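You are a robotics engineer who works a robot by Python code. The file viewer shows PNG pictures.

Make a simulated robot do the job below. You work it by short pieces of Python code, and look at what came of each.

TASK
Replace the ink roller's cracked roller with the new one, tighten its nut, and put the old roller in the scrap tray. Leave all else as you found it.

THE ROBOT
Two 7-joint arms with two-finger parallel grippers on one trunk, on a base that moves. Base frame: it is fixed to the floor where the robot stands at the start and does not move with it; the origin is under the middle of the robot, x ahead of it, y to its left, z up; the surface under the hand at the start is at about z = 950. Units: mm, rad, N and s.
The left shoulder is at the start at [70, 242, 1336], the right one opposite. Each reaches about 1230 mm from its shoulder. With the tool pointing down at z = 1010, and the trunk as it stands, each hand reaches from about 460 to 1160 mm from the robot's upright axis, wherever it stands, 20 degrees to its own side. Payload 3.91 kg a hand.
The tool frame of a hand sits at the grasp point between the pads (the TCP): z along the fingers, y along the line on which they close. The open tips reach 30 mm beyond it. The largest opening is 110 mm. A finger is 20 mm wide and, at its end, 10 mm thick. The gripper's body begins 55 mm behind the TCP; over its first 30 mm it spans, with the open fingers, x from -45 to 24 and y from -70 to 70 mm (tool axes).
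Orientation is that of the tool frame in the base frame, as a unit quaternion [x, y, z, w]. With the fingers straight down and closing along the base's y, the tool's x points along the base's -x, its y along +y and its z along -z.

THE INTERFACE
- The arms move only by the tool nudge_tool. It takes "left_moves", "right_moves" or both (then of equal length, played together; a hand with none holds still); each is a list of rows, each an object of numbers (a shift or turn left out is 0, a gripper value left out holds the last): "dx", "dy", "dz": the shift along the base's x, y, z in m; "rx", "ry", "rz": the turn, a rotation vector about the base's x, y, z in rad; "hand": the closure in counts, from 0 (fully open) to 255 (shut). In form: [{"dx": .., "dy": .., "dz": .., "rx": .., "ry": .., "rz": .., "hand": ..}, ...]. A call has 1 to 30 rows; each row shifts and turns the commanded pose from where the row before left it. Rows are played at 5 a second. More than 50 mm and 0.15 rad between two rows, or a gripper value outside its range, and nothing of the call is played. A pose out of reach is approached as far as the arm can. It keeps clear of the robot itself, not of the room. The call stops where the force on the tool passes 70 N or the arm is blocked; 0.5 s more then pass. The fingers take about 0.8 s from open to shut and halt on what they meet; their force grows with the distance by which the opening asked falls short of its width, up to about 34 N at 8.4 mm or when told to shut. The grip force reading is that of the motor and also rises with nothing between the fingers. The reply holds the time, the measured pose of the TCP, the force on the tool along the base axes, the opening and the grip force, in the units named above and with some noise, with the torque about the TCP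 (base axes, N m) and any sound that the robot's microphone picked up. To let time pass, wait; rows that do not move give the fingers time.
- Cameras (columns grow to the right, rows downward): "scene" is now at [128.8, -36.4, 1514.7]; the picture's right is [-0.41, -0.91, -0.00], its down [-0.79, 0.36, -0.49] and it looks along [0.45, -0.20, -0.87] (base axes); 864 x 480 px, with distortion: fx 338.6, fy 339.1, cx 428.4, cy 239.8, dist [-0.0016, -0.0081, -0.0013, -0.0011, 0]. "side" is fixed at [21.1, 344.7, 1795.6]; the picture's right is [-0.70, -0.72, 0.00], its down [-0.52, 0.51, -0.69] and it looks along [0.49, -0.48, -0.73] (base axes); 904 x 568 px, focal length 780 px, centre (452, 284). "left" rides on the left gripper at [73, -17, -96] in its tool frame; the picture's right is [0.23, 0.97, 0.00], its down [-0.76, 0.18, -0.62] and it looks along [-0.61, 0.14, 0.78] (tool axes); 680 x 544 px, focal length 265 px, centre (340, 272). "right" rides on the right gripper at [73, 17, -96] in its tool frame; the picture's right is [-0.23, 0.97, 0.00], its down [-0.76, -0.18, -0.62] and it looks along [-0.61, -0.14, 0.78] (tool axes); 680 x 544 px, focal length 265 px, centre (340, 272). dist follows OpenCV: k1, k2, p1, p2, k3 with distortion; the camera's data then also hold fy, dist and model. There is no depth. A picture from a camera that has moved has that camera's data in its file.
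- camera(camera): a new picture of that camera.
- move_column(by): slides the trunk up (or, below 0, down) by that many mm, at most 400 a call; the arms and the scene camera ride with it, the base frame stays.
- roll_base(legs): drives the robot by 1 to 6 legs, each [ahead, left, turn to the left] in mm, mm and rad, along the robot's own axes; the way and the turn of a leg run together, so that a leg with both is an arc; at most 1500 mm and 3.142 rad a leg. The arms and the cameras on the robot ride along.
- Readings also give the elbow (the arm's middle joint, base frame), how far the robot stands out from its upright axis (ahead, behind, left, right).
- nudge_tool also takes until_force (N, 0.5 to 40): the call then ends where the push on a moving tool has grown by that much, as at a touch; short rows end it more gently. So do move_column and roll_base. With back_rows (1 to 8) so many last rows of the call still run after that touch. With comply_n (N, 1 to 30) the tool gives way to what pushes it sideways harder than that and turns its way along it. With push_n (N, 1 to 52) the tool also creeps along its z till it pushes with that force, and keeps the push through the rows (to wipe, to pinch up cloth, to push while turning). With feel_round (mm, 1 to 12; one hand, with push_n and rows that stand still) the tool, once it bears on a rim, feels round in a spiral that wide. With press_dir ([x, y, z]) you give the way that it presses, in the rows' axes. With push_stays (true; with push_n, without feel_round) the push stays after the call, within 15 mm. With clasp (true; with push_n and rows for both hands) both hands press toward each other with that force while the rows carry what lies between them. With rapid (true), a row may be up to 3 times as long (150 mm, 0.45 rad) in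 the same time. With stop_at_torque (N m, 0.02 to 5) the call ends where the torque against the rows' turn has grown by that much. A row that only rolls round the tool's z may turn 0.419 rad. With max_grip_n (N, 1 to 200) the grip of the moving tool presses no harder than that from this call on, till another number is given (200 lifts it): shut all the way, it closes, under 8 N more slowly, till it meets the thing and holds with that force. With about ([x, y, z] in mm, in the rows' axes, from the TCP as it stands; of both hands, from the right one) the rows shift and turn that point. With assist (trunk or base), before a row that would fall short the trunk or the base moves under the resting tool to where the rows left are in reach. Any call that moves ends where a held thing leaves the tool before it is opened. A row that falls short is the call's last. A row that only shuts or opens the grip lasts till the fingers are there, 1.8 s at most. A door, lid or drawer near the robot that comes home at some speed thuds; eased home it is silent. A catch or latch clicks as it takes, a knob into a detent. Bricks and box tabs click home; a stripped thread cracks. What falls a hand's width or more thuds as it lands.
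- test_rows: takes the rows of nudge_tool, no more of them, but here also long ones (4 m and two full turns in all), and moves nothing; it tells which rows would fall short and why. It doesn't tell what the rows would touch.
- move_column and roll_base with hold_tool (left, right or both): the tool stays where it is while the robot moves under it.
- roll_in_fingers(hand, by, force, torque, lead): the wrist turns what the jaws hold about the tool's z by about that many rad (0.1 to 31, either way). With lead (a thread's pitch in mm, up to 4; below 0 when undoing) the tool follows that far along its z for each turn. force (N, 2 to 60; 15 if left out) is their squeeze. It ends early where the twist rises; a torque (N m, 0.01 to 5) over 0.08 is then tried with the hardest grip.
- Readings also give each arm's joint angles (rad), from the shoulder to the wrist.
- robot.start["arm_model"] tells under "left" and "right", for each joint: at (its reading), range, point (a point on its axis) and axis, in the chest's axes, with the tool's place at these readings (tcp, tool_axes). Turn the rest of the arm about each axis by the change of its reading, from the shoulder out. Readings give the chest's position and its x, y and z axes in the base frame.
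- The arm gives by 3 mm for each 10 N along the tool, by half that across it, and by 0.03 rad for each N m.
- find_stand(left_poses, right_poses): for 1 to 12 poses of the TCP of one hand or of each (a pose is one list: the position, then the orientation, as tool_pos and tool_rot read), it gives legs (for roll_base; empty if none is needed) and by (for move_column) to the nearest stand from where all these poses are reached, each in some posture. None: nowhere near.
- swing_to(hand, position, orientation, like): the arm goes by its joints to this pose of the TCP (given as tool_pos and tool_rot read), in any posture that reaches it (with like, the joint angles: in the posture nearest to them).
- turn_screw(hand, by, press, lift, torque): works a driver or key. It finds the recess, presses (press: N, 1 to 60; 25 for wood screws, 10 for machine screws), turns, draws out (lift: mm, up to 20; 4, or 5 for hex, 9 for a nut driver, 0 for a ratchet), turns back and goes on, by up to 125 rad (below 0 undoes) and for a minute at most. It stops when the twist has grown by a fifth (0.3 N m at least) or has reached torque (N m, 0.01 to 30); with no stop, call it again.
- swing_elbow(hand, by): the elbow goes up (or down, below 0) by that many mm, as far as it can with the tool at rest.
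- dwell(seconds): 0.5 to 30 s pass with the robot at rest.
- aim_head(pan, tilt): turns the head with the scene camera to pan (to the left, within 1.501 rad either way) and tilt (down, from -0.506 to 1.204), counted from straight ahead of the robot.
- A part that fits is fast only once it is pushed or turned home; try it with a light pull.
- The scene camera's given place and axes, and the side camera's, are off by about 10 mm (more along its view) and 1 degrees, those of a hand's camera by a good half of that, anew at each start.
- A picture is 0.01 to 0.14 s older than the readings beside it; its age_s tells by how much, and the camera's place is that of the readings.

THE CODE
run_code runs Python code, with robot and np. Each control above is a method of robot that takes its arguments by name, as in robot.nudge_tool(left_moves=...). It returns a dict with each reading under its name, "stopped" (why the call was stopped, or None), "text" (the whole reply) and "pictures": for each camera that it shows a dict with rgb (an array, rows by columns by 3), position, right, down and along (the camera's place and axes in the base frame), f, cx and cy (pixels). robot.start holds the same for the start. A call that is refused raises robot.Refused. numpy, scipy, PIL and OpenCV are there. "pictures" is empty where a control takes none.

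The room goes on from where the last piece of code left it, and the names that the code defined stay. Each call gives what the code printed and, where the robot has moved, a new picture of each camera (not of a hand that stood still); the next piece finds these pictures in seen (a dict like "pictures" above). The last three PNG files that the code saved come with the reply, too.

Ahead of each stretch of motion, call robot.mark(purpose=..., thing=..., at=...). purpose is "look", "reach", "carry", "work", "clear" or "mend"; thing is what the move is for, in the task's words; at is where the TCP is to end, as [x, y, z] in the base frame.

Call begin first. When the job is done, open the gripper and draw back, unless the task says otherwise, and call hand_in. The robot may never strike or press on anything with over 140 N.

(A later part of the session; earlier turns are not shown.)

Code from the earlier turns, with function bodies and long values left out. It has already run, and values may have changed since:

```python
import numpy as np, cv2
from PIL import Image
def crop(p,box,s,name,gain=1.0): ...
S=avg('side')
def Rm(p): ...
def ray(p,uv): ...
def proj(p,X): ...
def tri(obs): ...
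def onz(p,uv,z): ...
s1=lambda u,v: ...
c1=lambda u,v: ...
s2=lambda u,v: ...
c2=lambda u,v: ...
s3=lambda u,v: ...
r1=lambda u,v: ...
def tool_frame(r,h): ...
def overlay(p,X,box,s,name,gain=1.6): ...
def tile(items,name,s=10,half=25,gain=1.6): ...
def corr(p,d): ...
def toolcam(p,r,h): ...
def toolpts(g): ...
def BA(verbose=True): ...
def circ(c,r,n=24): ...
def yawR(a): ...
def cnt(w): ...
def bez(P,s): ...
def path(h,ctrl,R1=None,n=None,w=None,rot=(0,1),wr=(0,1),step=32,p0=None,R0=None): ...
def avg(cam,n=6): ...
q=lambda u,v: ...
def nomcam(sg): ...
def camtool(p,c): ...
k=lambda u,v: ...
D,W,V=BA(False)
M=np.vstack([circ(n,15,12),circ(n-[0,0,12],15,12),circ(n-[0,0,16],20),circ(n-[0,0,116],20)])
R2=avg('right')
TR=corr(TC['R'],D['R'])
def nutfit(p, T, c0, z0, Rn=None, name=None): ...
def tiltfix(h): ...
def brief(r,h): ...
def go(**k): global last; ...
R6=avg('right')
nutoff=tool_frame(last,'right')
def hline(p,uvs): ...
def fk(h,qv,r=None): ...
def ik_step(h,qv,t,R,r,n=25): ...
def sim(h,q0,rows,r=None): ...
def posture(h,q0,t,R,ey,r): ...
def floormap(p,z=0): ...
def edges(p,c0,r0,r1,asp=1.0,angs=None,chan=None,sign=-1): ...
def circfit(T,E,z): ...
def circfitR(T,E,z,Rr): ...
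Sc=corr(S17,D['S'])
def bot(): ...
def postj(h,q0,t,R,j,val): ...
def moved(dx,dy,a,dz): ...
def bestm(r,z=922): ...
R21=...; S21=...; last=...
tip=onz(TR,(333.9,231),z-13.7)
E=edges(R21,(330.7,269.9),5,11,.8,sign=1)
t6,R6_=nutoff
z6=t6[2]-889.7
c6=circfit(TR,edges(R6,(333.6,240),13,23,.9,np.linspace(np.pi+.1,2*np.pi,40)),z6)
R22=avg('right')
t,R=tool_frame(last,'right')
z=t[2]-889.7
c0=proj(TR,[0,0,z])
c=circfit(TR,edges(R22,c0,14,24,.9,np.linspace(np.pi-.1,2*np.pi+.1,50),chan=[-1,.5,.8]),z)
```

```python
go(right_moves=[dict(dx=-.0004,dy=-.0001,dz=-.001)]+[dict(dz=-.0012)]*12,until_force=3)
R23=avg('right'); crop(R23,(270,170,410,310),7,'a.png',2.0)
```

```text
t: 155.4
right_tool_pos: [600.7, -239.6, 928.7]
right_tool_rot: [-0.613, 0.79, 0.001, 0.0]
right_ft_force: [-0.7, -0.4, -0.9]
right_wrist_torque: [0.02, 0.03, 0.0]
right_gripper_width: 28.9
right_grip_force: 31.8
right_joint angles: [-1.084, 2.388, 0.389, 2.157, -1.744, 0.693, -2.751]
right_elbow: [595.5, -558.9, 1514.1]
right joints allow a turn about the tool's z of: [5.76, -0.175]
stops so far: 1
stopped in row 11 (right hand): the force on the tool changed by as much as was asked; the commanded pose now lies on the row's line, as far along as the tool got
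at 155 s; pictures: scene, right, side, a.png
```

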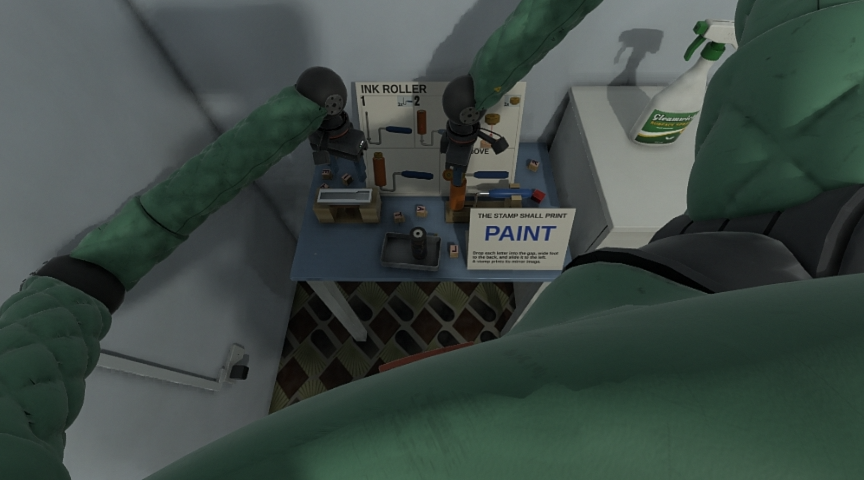

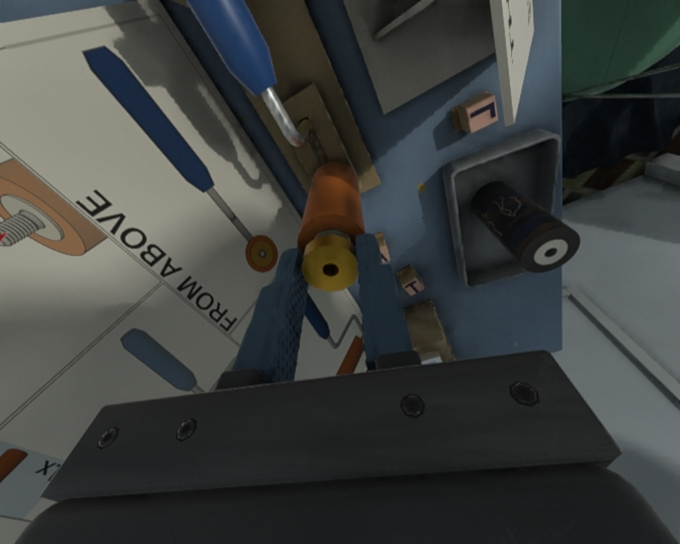

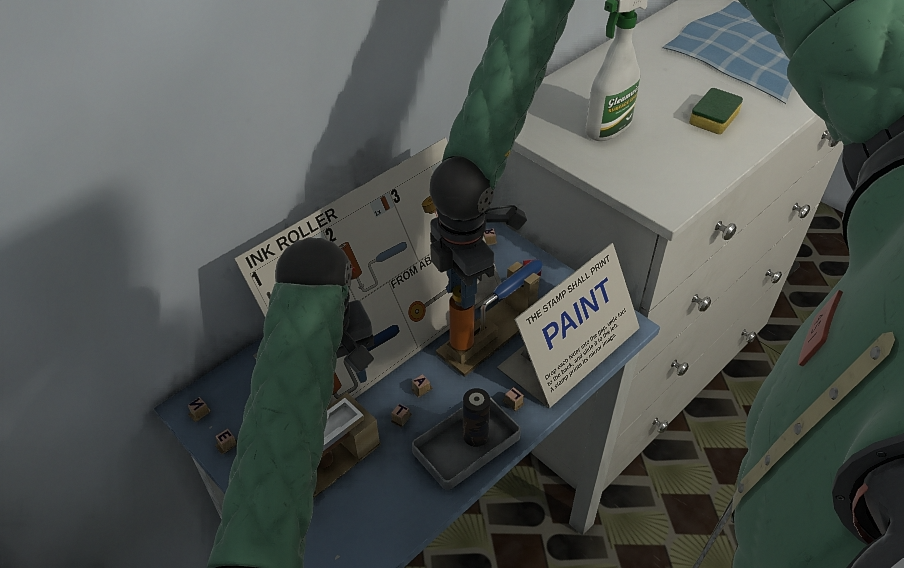

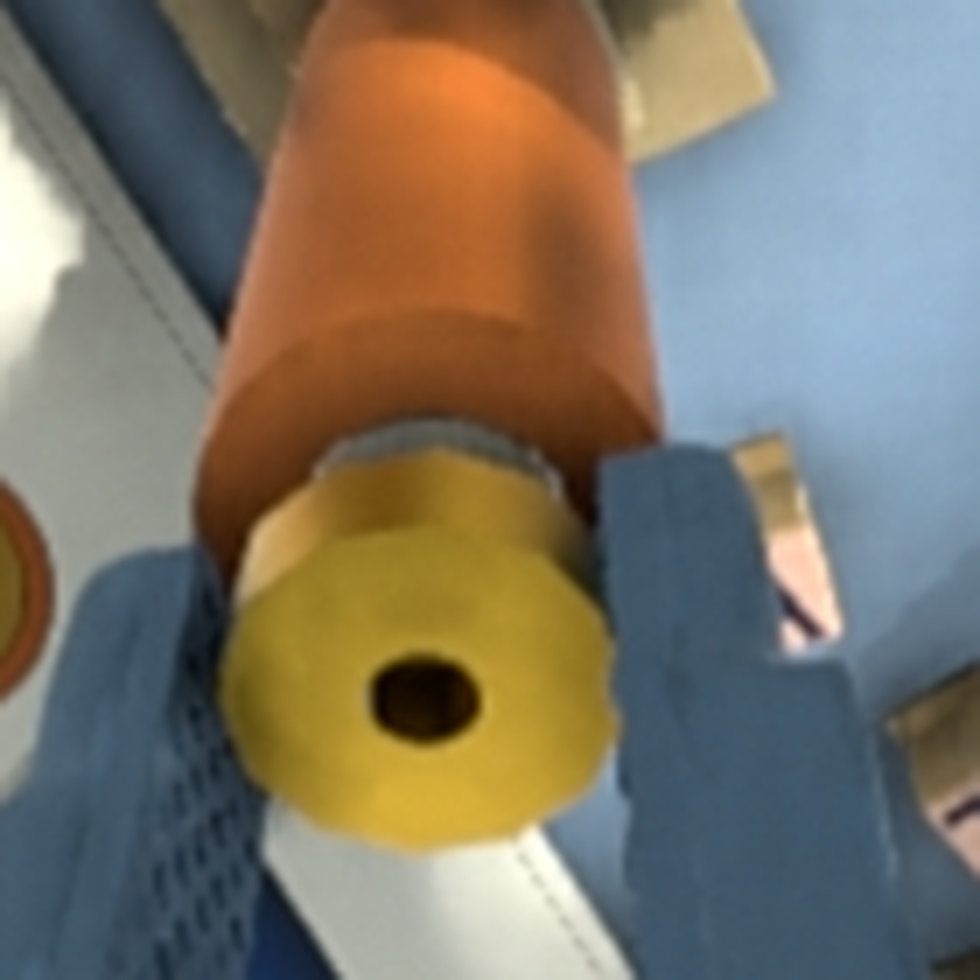

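```python
robot.mark(purpose='work',thing='nut',at=[600,-240,923.5])
last=robot.roll_in_fingers(hand='right',by=27,force=15,lead=1.3); brief(last,'right'); print(last['left_elbow'])
R24=avg('right'); S24=avg('side'); crop(R24,(270,190,410,330),7,'a.png',2.2)
b=overlay(corr(S24,D['S']),M,(430,260,500,330),12,'b.png',2.2)
```

```text
t: 229.7
right_tool_pos: [599.3, -239.5, 925.6]
right_tool_rot: [0.357, 0.934, 0.003, 0.001]
right_ft_force: [0.8, 0.5, -0.1]
right_mean force: [-0.16, 0.42, -0.65]
right_wrist_torque: [0.01, 0.0, -0.01]
right_gripper_width: 45.2
right_grip_force: 0.0
right_joint angles: [-1.045, 2.482, 0.293, 2.159, -1.74, 0.579, -0.651]
right_elbow: [594.9, -518.0, 1542.4]
stops so far: 1
fingers rolled: 26.11
strokes: 12
stopped: it turns too hard, or the strokes slip, at about 0.70 N m
[226.2, 368.7, 1070.5]
at 230 s; pictures: scene, right, side, a.png, b.png
```

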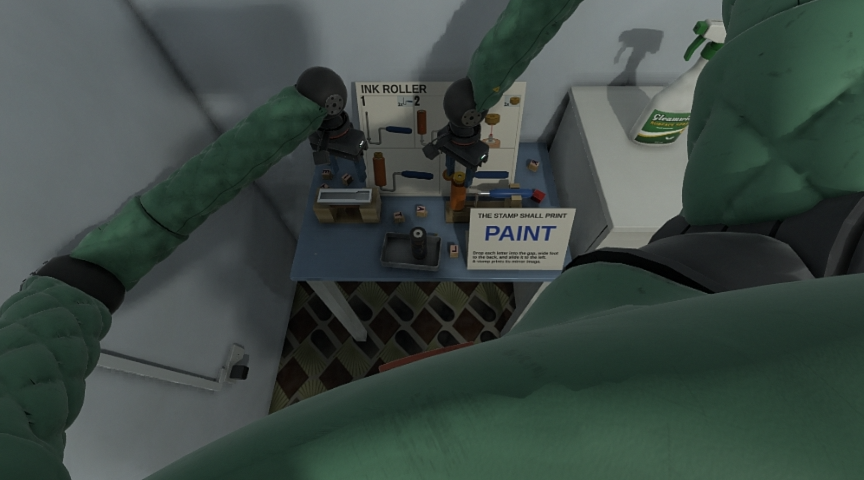

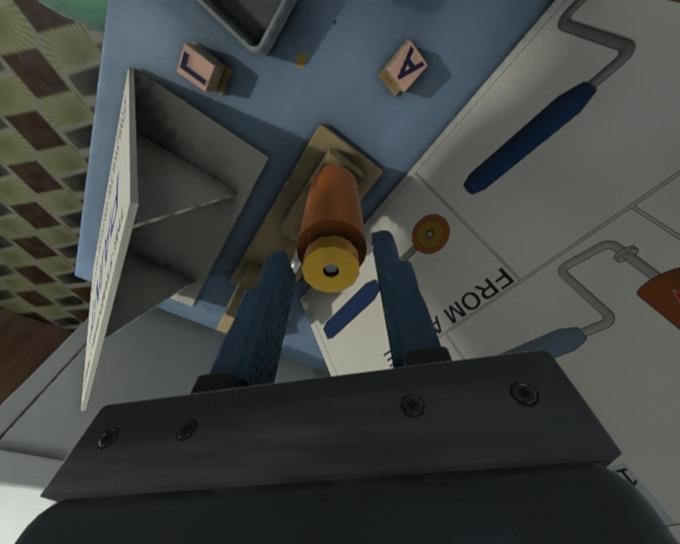

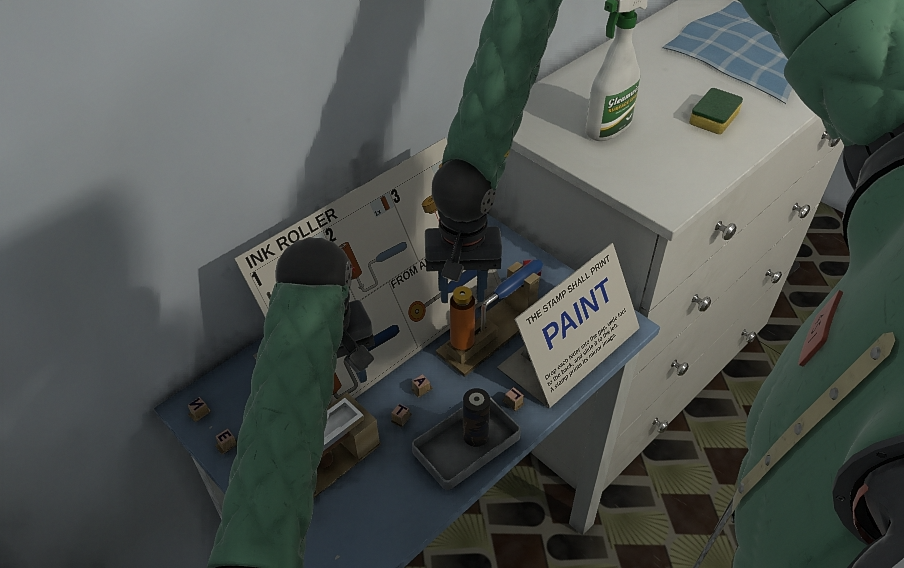

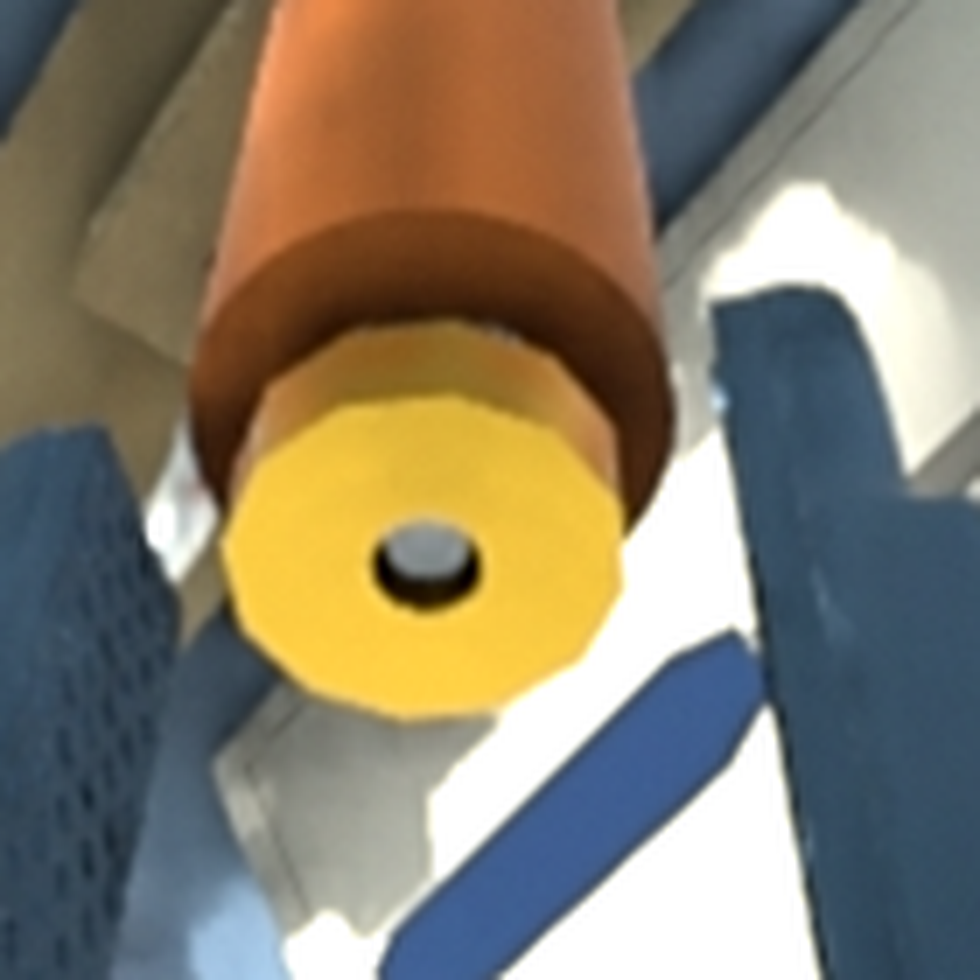

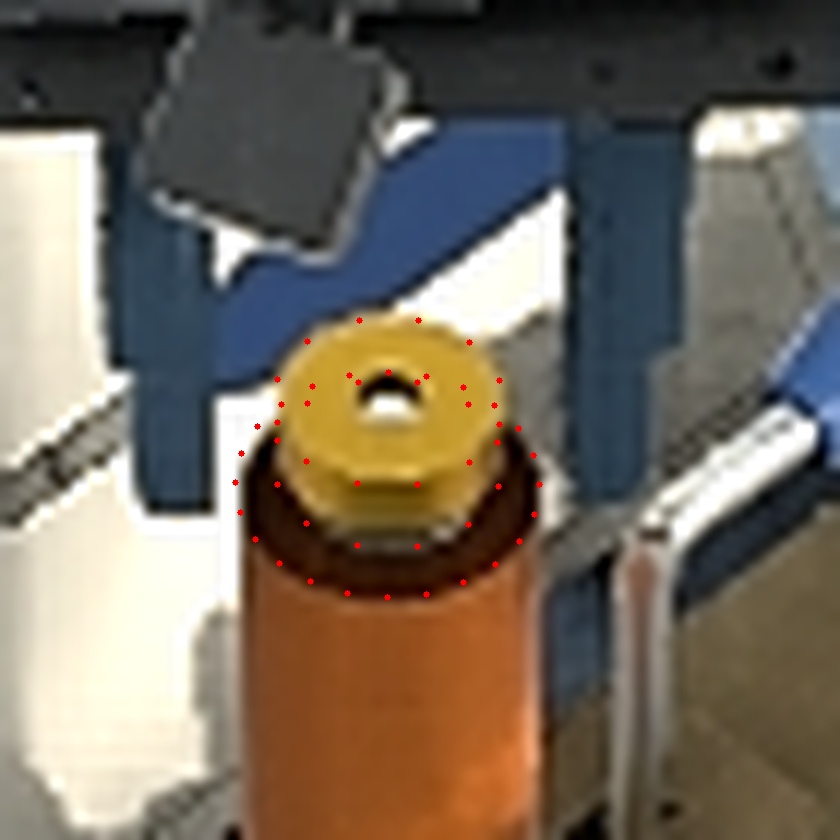

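```python
S25=avg('side',10); R25=avg('right',8)
tile([(R2,(331,270)),(R25,(331,270))],'a.png',s=20,half=14,gain=1.8)
def cr(p,box,s,g): return np.array(Image.fromarray(np.clip(p['rgb']*g,0,255).astype(np.uint8)).crop(box).resize(((box[2]-box[0])*s,(box[3]-box[1])*s),Image.LANCZOS))
box=(430,250,550,380)
Image.fromarray(np.hstack([cr(S,box,6,1.7),cr(S25,box,6,1.7)])).save('b.png')
f25=nutfit(R25,TR,(270+428/7,190+565/7),18,14.51); t,R=tool_frame(last,'right'); print(f25,t+R@f25[0][:3])
print('flat normal deg',np.degrees(np.arctan2(*(R@[np.cos(f25[0][3]),np.sin(f25[0][3]),0])[1::-1]))%30)
for nm,b in(('handle',(500,262,545,300)),('bend',(476,292,500,325)),('cradle',(436,345,500,376))):
    A=S['rgb'][b[1]:b[3],b[0]:b[2]].mean(2).astype('f');B=S25['rgb'][b[1]:b[3],b[0]:b[2]].mean(2).astype('f')
    try: print(nm,cv2.findTransformECC(A,B,np.eye(2,3,dtype='f'),cv2.MOTION_TRANSLATION)[1][:,2])
    except Exception as e: print(nm,'fail')
```

```text
(array([-2.42, -0.92, 20.83,  0.1 , 14.51]), np.float64(1.15)) [ 600.57293769 -241.6977094   904.76393984]
flat normal deg 12.434174121745741
handle [-0.02682476 -0.04701525]
bend [ 0.07251875 -0.35828835]
cradle [0.07862905 0.27691084]
at 230 s; pictures: a.png, b.png
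```

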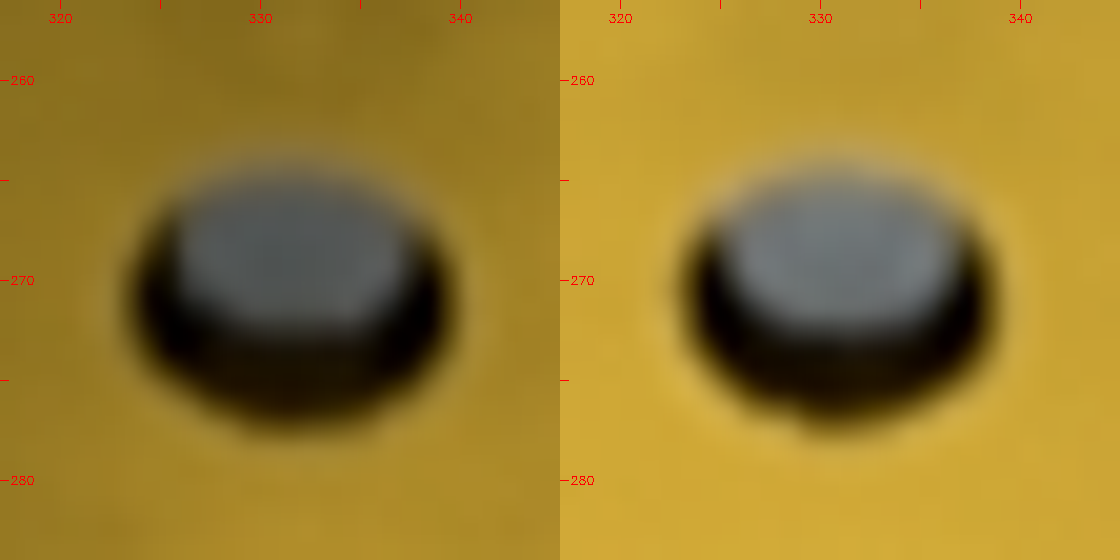

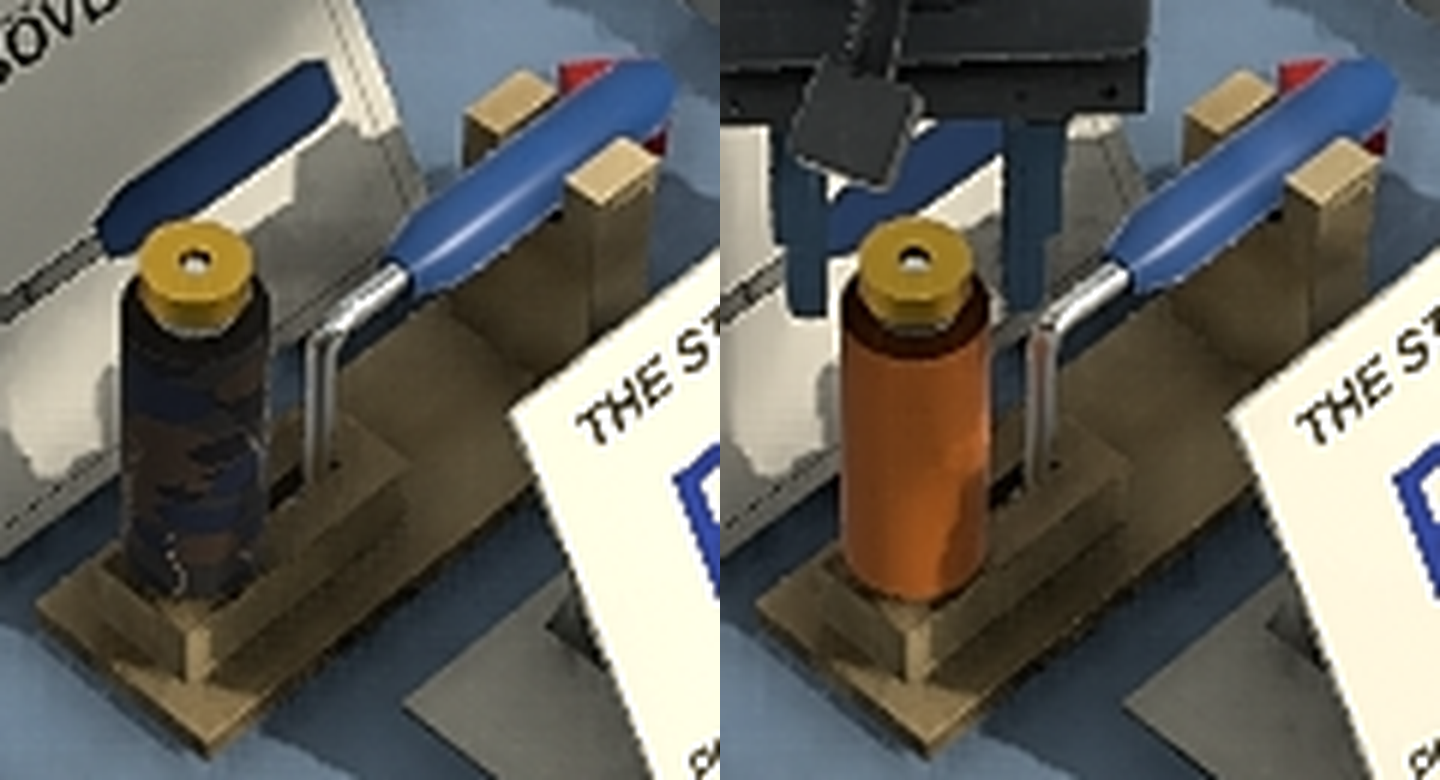

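```python
rows=[dict(dz=.012,hand=cnt(55)),dict(dz=.028,hand=cnt(70)),dict(dz=.036,dy=-.012,dx=-.004,hand=cnt(90)),dict(dz=.028,dy=-.02,dx=-.008,hand=0),dict(dz=.01,dy=-.012,dx=-.004)]
t=robot.test_rows(right_moves=rows)['text']; print(t)
if t.startswith('every'):
    robot.mark(purpose='clear',thing='nut',at=[583,-284,1040])
    go(right_moves=rows); print(last['left_elbow'],last['left_gripper_width'])
    S26=avg('side',8); box=(370,220,670,500)
    Image.fromarray(np.hstack([cr(S,box,2,1.7),cr(S26,box,2,1.7)])).save('b.png')
    crop(avg('scene'),(280,70,600,290),4,'a.png',1.8)
```

```text
every row is in reach
t: 231.2
right_tool_pos: [582.5, -284.4, 1039.8]
right_tool_rot: [0.356, 0.934, 0.001, -0.001]
right_ft_force: [-0.9, 0.4, 0.9]
right_wrist_torque: [0.01, 0.01, -0.02]
right_gripper_width: 110.0
right_grip_force: 0.1
right_joint angles: [-0.773, 2.272, 0.276, 2.3, -1.59, 0.792, -0.857]
right_elbow: [526.9, -643.6, 1583.6]
right joints allow a turn about the tool's z of: [3.84, -2.094]
stops so far: 1
[226.2, 368.7, 1070.5] 62.1
at 231 s; pictures: scene, right, side, b.png, a.png
```

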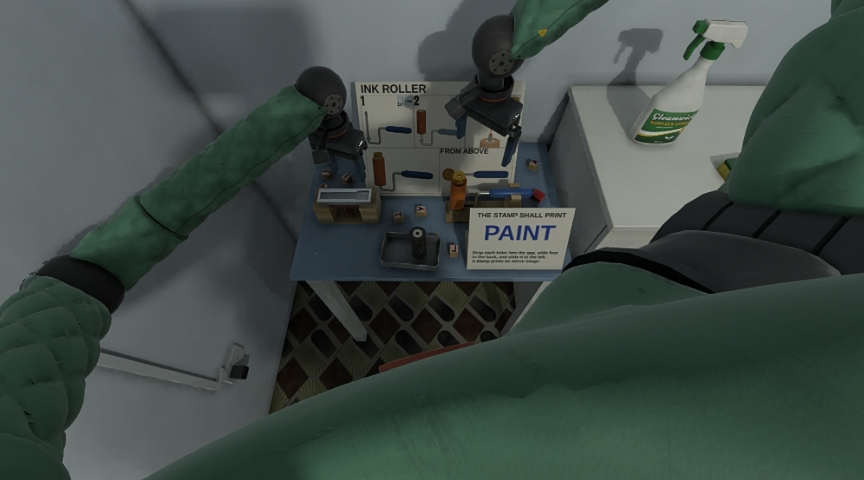

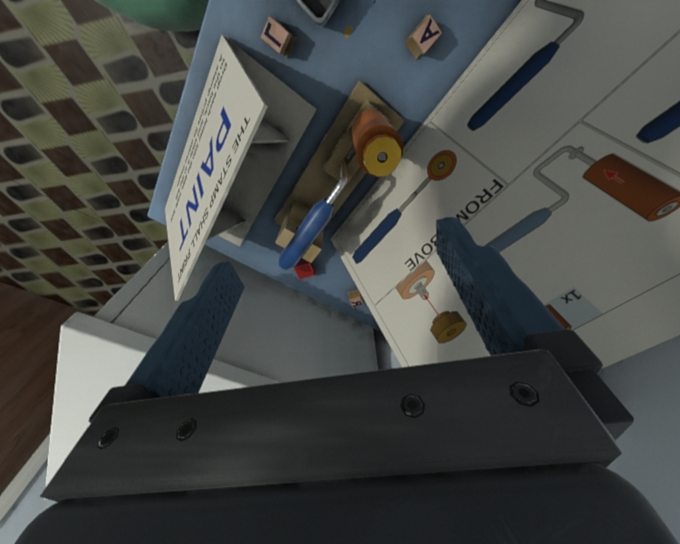

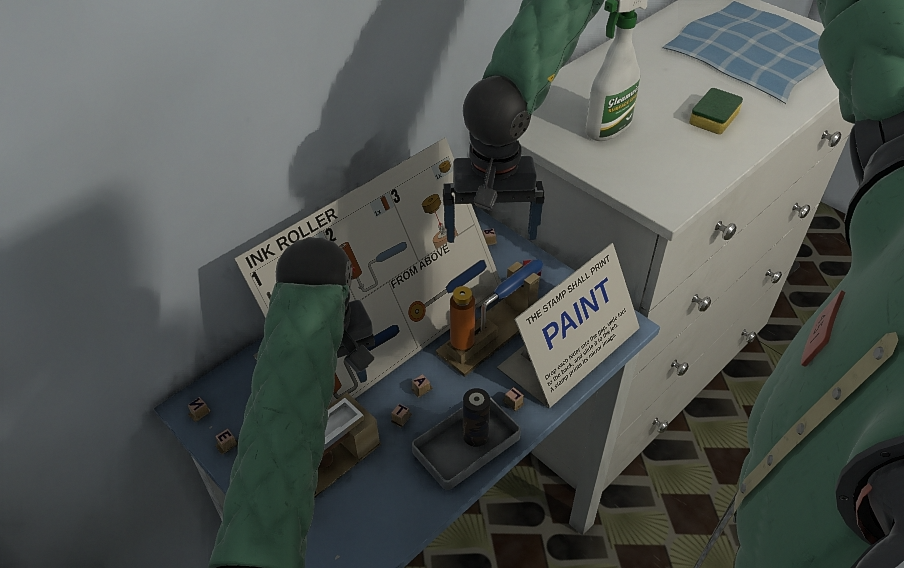

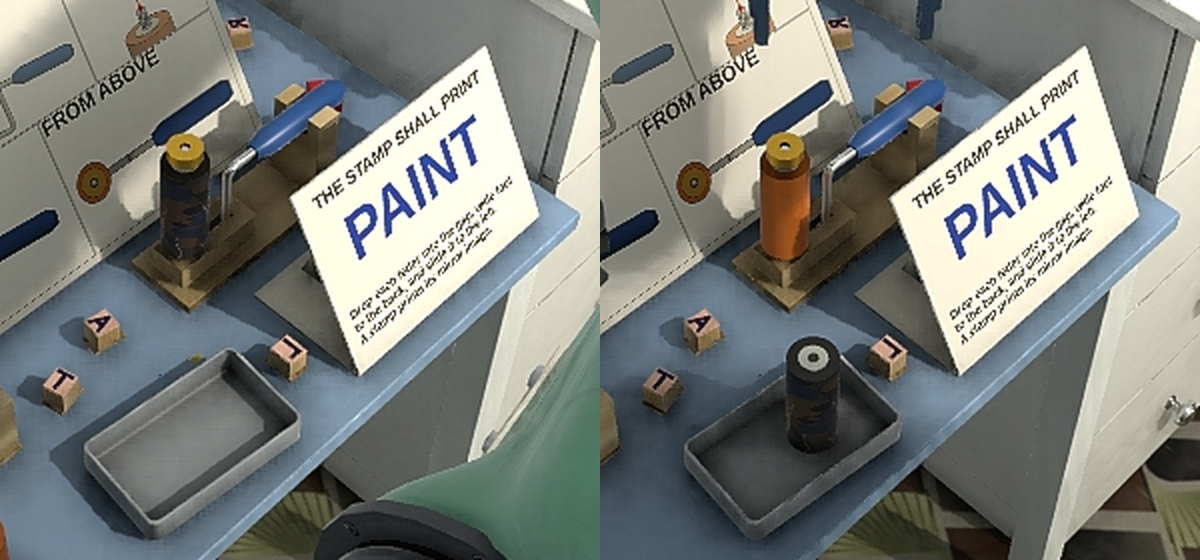

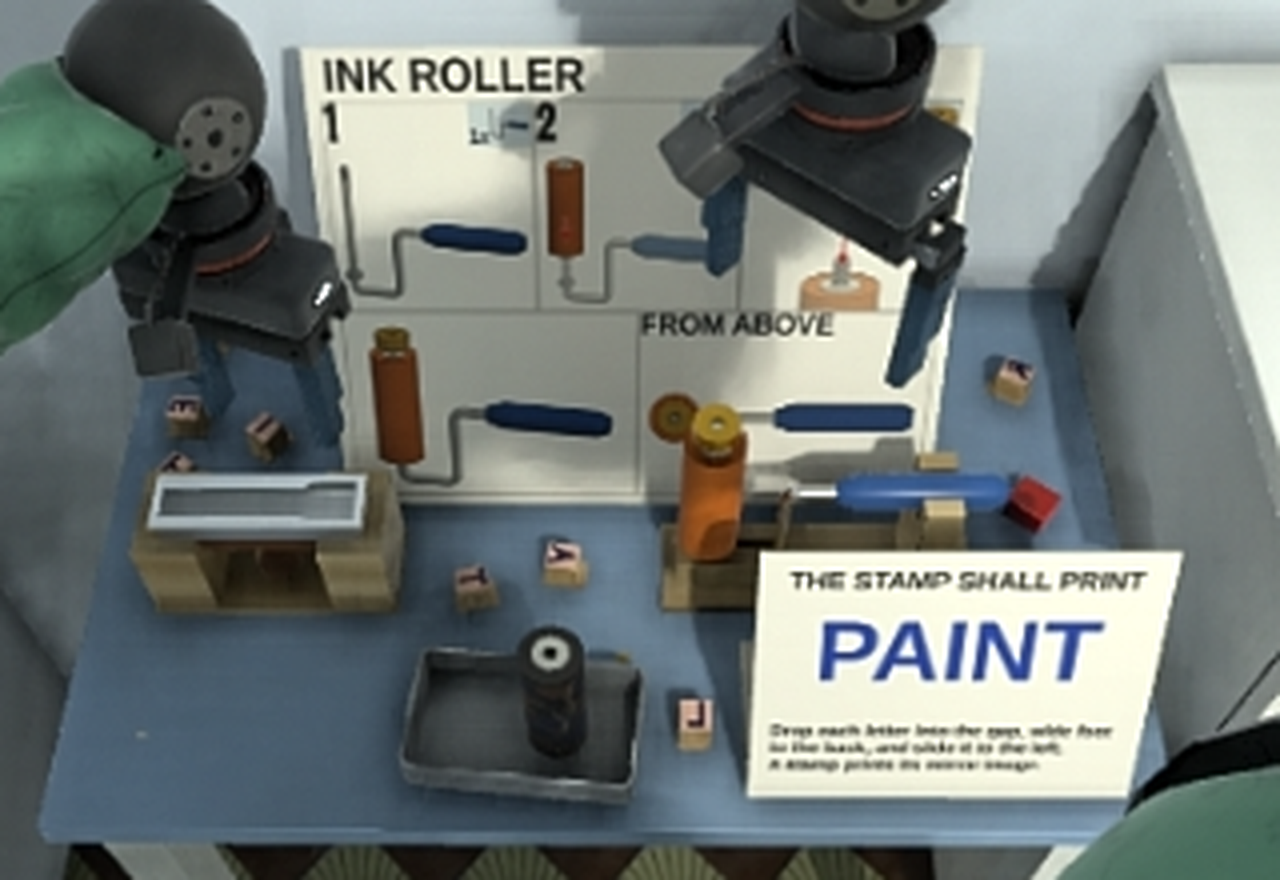

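Request:
hand_in()

```text
Handed in.
```

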